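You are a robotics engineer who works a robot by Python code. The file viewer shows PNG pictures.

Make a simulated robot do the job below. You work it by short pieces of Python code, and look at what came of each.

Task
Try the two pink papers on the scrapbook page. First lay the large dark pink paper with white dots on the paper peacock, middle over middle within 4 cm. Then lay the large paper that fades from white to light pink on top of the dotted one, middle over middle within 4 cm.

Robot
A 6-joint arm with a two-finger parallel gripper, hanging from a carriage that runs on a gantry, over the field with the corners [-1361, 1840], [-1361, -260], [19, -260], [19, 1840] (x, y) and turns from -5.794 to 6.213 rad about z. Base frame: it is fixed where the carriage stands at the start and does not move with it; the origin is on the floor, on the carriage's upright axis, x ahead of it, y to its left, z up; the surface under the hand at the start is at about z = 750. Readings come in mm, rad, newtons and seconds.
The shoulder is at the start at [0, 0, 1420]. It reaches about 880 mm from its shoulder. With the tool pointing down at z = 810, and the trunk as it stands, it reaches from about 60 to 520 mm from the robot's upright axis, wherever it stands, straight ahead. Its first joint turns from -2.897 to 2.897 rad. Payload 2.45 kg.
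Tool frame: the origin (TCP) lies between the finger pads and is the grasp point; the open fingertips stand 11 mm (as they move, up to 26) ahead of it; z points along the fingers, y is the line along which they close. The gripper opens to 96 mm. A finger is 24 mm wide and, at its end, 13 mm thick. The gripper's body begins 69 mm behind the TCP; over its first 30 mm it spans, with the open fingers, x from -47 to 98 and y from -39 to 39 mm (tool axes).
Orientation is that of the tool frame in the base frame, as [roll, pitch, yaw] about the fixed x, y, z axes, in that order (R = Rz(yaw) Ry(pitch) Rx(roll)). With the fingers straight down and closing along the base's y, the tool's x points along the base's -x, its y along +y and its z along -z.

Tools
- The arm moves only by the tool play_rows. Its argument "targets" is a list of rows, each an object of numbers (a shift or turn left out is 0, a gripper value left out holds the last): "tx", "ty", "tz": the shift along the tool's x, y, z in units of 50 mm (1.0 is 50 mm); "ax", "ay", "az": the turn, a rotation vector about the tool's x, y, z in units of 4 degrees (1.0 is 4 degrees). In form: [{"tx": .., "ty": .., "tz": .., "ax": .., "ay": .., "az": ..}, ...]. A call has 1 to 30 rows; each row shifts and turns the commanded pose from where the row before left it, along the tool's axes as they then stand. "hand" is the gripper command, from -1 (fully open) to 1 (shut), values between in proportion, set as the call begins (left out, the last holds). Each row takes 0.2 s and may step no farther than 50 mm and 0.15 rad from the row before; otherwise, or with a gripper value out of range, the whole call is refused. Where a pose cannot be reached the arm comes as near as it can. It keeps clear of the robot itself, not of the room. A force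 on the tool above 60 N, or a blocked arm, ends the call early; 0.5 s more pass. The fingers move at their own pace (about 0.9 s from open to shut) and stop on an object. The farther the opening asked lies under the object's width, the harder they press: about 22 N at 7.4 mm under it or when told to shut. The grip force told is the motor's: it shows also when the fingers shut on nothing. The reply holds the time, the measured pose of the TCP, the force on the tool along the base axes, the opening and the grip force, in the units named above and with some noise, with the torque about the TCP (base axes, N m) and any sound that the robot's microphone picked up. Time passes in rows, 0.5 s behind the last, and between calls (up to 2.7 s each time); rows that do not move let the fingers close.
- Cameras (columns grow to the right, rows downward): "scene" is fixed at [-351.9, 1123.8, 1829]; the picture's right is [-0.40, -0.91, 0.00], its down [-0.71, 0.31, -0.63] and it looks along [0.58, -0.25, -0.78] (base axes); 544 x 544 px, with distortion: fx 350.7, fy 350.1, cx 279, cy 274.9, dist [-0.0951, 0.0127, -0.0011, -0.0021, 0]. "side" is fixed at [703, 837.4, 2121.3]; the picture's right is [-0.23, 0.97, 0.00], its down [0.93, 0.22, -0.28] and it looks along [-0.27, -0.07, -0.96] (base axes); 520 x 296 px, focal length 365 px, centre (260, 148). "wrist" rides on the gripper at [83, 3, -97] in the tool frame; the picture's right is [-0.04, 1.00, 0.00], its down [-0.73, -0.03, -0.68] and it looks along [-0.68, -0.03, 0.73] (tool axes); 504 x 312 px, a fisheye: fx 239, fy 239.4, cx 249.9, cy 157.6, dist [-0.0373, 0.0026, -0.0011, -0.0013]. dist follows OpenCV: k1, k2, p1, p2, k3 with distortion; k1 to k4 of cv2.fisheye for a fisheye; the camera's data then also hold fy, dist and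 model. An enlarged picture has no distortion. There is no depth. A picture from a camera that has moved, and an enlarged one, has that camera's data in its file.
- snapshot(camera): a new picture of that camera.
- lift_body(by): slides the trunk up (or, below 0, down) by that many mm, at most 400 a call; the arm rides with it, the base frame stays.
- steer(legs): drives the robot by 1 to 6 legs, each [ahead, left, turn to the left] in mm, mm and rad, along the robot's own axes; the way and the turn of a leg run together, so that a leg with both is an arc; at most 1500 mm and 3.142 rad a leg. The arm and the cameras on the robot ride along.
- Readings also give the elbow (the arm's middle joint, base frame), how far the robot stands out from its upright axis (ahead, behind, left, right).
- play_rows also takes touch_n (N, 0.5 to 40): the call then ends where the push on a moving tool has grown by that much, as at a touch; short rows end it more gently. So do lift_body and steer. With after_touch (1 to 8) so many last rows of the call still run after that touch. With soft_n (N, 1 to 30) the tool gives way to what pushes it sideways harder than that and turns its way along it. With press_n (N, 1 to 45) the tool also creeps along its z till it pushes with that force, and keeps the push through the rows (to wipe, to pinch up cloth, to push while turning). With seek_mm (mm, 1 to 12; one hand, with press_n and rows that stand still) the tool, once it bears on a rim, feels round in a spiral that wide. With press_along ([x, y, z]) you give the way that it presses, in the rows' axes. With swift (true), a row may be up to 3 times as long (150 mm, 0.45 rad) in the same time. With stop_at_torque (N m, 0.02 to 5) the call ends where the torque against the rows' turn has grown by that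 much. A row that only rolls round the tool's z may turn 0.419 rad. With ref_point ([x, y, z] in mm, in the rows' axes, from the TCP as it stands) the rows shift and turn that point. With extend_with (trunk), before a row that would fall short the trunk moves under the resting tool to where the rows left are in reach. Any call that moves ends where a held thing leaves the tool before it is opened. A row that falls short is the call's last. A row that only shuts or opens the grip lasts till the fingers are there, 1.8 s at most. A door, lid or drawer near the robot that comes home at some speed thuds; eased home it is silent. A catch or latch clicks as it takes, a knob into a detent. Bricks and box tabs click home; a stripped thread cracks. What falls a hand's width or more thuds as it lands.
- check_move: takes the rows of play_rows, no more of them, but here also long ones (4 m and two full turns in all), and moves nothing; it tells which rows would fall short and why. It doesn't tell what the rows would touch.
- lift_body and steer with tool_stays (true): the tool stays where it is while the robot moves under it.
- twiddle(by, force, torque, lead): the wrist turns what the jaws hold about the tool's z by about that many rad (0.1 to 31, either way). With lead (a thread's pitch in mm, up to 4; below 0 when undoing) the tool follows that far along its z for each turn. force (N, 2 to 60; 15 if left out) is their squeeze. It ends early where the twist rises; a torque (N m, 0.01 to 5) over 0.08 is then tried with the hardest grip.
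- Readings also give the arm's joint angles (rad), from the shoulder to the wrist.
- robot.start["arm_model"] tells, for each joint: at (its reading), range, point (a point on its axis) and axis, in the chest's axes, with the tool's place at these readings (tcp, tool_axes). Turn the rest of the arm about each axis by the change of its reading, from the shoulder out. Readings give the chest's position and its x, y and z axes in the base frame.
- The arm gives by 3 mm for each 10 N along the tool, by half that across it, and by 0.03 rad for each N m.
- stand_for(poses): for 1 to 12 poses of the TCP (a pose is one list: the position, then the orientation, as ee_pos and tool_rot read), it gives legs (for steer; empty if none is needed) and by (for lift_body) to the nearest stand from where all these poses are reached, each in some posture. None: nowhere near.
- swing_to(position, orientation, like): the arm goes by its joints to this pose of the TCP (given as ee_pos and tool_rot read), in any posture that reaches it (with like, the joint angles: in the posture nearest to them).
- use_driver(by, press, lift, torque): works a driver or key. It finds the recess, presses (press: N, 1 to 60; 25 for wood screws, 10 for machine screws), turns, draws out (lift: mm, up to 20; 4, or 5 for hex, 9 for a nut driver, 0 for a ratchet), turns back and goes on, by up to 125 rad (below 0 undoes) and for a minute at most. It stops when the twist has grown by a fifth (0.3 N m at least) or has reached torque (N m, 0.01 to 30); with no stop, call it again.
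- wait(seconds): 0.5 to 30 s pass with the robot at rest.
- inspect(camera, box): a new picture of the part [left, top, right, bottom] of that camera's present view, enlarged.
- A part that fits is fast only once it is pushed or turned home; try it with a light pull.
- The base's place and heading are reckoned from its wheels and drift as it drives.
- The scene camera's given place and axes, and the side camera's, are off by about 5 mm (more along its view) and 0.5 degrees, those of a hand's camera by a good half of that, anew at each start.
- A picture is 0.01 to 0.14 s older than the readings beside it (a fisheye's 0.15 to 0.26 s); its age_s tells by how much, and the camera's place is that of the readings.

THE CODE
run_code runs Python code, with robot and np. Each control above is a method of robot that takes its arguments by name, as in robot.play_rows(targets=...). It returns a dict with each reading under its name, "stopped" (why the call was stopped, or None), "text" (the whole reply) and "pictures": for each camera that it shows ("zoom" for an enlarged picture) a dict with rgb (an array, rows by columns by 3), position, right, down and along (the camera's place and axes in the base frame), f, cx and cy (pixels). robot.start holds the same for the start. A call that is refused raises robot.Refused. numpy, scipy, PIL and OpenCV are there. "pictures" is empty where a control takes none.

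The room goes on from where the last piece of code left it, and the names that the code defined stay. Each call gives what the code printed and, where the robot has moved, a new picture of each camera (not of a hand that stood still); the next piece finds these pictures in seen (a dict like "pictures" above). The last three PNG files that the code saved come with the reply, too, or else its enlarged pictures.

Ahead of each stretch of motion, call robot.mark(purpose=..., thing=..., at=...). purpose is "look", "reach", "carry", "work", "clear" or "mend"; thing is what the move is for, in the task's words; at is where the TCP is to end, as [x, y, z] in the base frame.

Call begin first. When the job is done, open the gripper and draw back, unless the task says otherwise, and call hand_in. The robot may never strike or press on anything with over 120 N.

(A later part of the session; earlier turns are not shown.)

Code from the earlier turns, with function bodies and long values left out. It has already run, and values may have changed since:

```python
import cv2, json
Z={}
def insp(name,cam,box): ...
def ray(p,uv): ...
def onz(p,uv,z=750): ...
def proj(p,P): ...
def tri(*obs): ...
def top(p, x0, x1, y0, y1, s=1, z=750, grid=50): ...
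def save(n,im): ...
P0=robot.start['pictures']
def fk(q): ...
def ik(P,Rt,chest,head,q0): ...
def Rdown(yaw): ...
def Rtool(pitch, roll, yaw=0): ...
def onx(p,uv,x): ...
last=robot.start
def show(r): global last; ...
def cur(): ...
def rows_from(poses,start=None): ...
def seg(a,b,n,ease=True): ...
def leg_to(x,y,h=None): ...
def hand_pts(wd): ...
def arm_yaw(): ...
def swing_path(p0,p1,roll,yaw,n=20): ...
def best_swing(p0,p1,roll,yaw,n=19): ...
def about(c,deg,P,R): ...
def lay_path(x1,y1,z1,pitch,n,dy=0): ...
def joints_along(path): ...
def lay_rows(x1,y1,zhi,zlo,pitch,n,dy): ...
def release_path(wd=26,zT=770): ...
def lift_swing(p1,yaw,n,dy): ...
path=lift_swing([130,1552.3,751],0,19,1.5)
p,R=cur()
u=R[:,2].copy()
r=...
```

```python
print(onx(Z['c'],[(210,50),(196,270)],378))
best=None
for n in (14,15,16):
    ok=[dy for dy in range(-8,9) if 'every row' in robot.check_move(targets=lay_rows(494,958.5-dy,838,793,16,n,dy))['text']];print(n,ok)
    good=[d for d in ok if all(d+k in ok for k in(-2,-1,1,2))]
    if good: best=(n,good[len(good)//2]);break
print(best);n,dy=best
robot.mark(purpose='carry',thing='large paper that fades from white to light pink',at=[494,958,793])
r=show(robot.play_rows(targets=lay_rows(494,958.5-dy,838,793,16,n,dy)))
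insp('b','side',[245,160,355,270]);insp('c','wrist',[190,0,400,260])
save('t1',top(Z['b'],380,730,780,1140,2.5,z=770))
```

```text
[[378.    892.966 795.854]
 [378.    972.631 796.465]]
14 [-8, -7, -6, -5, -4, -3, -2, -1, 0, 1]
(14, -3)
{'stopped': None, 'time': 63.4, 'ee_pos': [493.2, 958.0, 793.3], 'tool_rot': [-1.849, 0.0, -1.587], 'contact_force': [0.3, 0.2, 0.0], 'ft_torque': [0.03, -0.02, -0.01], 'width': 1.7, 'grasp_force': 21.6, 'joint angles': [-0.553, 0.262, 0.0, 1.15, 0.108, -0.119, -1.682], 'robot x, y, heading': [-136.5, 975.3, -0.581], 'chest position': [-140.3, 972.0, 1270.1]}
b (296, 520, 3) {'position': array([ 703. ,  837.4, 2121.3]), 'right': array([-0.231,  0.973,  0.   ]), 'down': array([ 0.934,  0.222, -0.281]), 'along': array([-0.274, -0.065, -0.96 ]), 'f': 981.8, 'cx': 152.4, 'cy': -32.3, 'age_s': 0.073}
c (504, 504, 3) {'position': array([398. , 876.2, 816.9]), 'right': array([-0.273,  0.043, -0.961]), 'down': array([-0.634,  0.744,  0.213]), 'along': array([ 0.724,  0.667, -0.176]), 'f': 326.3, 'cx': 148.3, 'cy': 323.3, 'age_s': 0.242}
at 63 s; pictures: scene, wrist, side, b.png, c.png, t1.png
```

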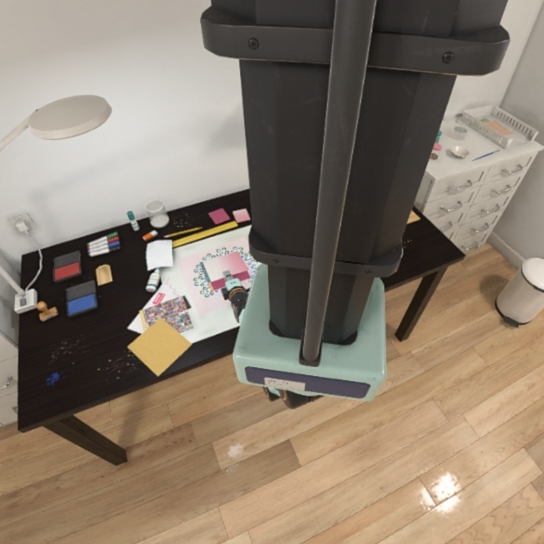

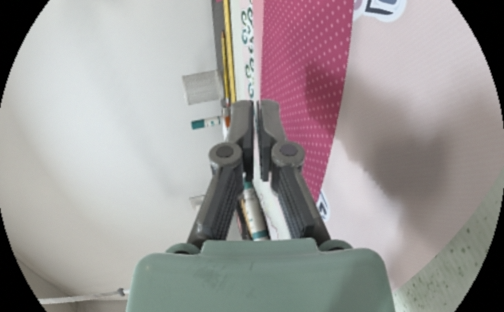

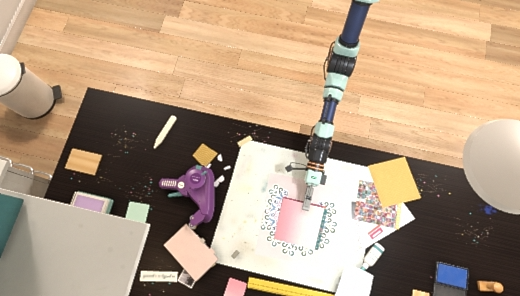

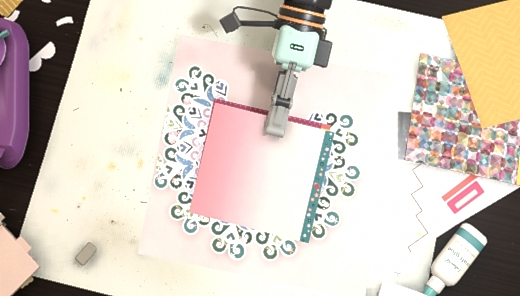

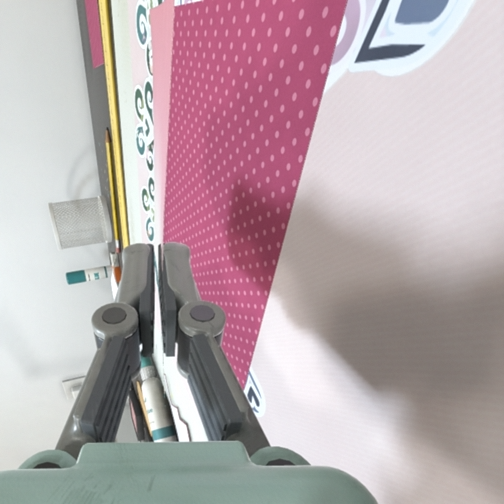

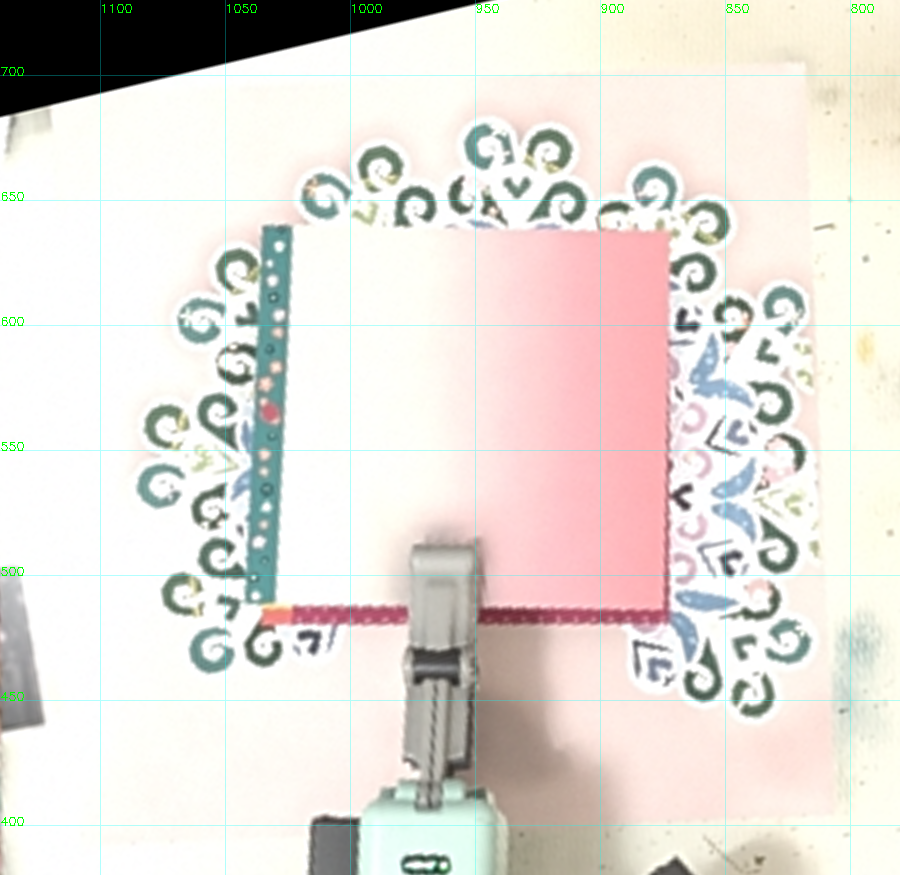

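```python
path=release_path(26,771);print([round((hand_pts(26)@R.T+P)[:,2].min()) for P,R in path])
rows=rows_from(path);t=robot.check_move(targets=rows)['text'];print(t);assert 'every row' in t
robot.mark(purpose='clear',thing='large paper that fades from white to light pink',at=path[-1][0].round().tolist())
r=show(robot.play_rows(targets=rows,hand=1-26/48))
insp('b','side',[245,160,355,270]);insp('a','scene',[175,220,285,330]);insp('c','wrist',[150,0,370,220])
save('t1',top(Z['b'],380,730,780,1140,2.5,z=752))
```

```text
[762, 762, 762, 762, 761, 761, 761, 762, 762, 763, 766]
every row is in reach
{'stopped': None, 'time': 66.1, 'ee_pos': [458.6, 959.5, 800.3], 'tool_rot': [-2.474, -0.004, -1.591], 'contact_force': [0.3, -0.4, -0.9], 'ft_torque': [0.0, 0.02, 0.03], 'width': 25.8, 'grasp_force': 0.1, 'joint angles': [-0.56, 0.353, 0.0, 1.419, -0.002, -1.101, -1.576], 'robot x, y, heading': [-136.5, 975.3, -0.581], 'chest position': [-140.4, 972.1, 1270.1]}
b (296, 520, 3) {'position': array([ 703. ,  837.4, 2121.3]), 'right': array([-0.231,  0.973,  0.   ]), 'down': array([ 0.934,  0.222, -0.281]), 'along': array([-0.274, -0.065, -0.96 ]), 'f': 981.8, 'cx': 152.4, 'cy': -32.3, 'age_s': 0.094}
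a (544, 544, 3) {'position': array([-351.9, 1123.8, 1829. ]), 'right': array([-0.404, -0.915,  0.   ]), 'down': array([-0.711,  0.314, -0.629]), 'along': array([ 0.576, -0.254, -0.777]), 'f': 1714.6, 'cx': 513.7, 'cy': 271.0, 'age_s': 0.102}
c (504, 504, 3) {'position': array([393.7, 879.2, 876.2]), 'right': array([-0.783,  0.052, -0.62 ]), 'down': array([-0.384,  0.744,  0.547]), 'along': array([ 0.49 ,  0.666, -0.563]), 'f': 406.1, 'cx': 223.1, 'cy': 375.4, 'age_s': 0.23}
at 66 s; pictures: scene, wrist, side, a.png, c.png, t1.png
```

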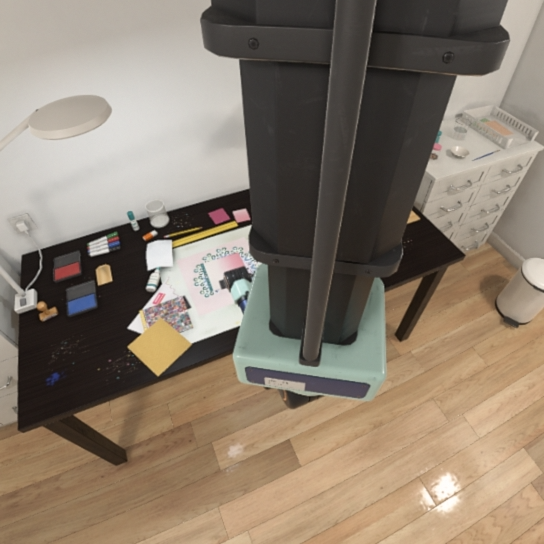

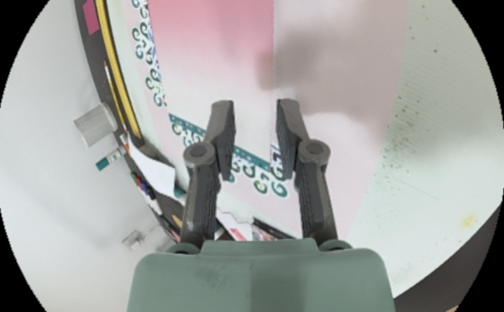

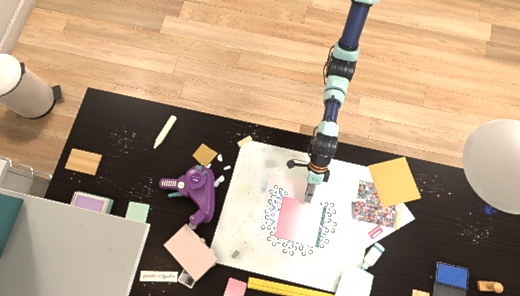

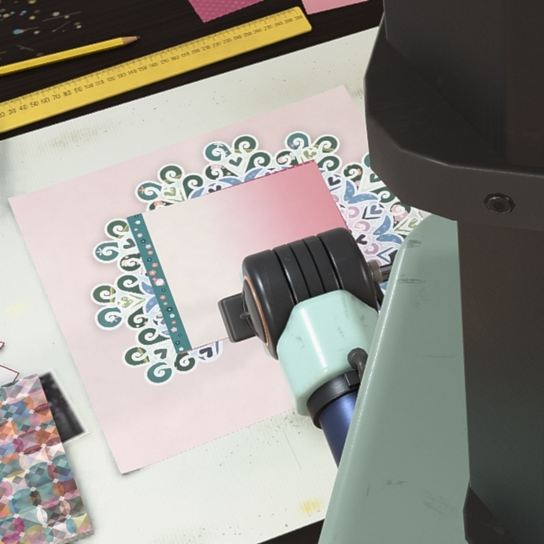

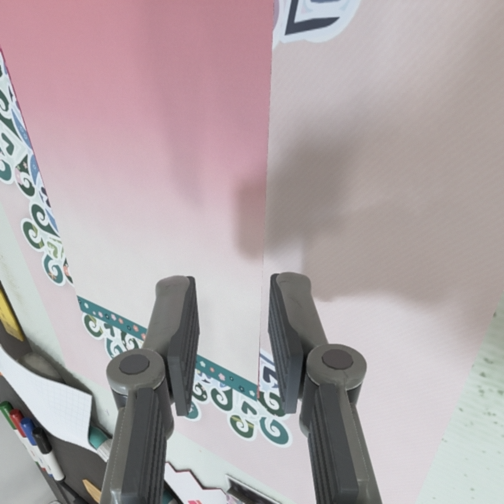

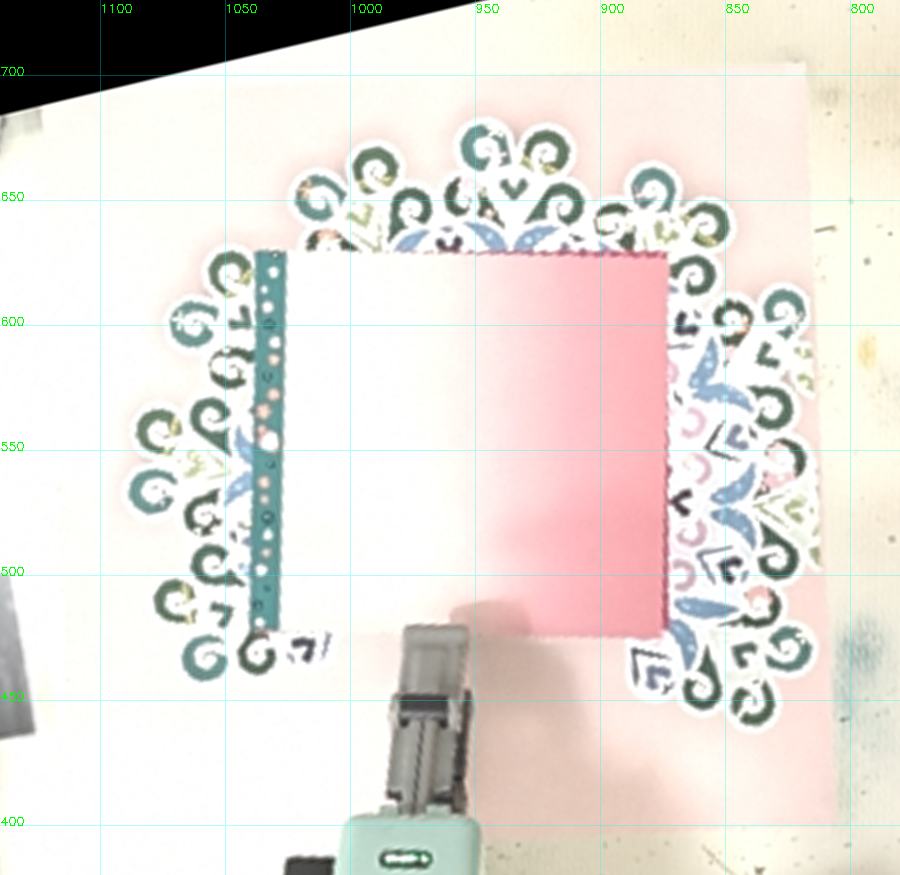

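```python
p,R=cur()
path=[(p+[-a,0,b],R) for a,b in [(10,20),(27,45),(50,70),(73,92),(91,107),(100,114)]]
rows=rows_from(path);t=robot.check_move(targets=rows)['text'];print(t);assert 'every row' in t
robot.mark(purpose='clear',thing='large paper that fades from white to light pink',at=path[-1][0].round().tolist())
r=show(robot.play_rows(targets=rows,hand=-1))
insp('b','side',[245,160,355,270])
save('t1',top(Z['b'],380,730,780,1140,2.5,z=752))
s=robot.snapshot(camera='side')['pictures']['side']
save('cmp',cv2.resize(np.vstack([P0['side']['rgb'],s['rgb'],cv2.absdiff(P0['side']['rgb'],s['rgb'])]),None,fx=1.6,fy=1.6))
```

```text
every row is in reach
{'stopped': None, 'time': 67.7, 'ee_pos': [356.3, 960.1, 916.3], 'tool_rot': [-2.47, -0.002, -1.59], 'contact_force': [0.1, -0.1, -0.6], 'ft_torque': [-0.01, -0.05, 0.01], 'width': 95.6, 'grasp_force': 0.1, 'joint angles': [-0.557, 0.182, 0.0, 2.065, 0.002, -1.576, -1.578], 'robot x, y, heading': [-136.5, 975.3, -0.581], 'chest position': [-140.4, 972.1, 1270.1]}
b (296, 520, 3) {'position': array([ 703. ,  837.4, 2121.3]), 'right': array([-0.231,  0.973,  0.   ]), 'down': array([ 0.934,  0.222, -0.281]), 'along': array([-0.274, -0.065, -0.96 ]), 'f': 981.8, 'cx': 152.4, 'cy': -32.3, 'age_s': 0.08}
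at 68 s; pictures: scene, wrist, side, b.png, t1.png, cmp.png
```

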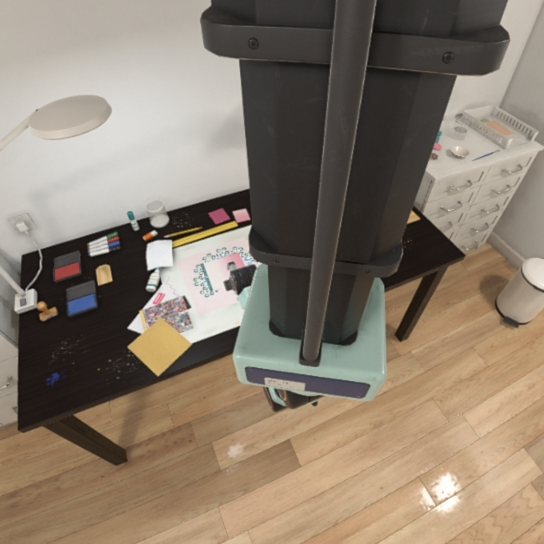

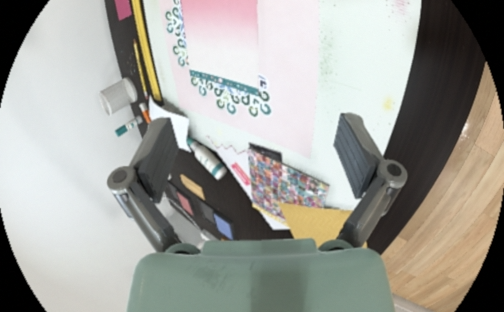

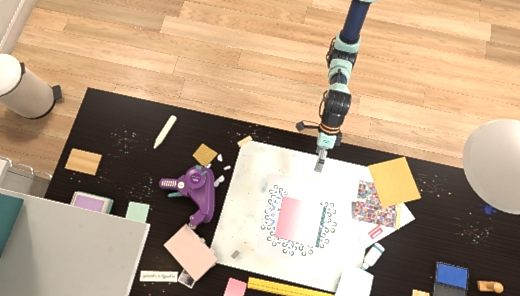

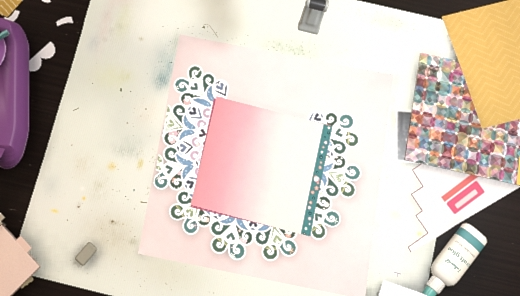

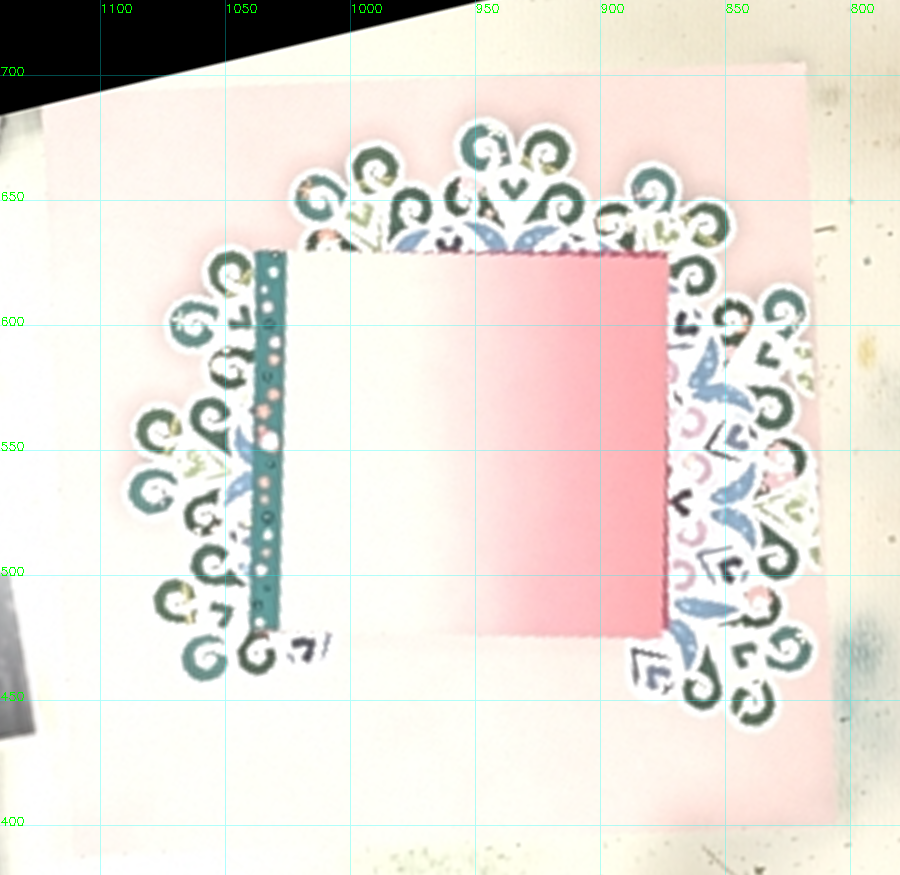

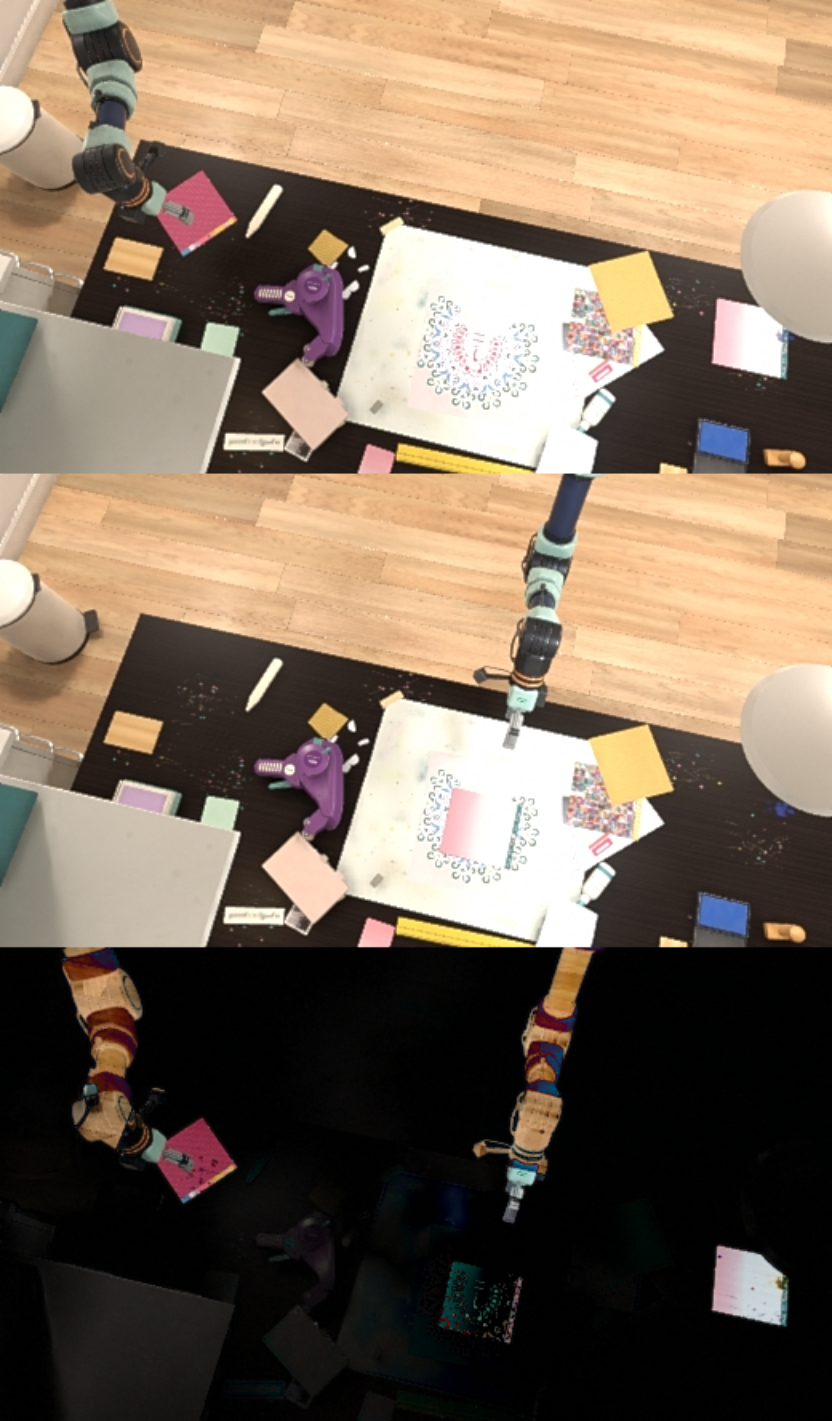

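Request:
hand_in()

```text
Handed in.
```

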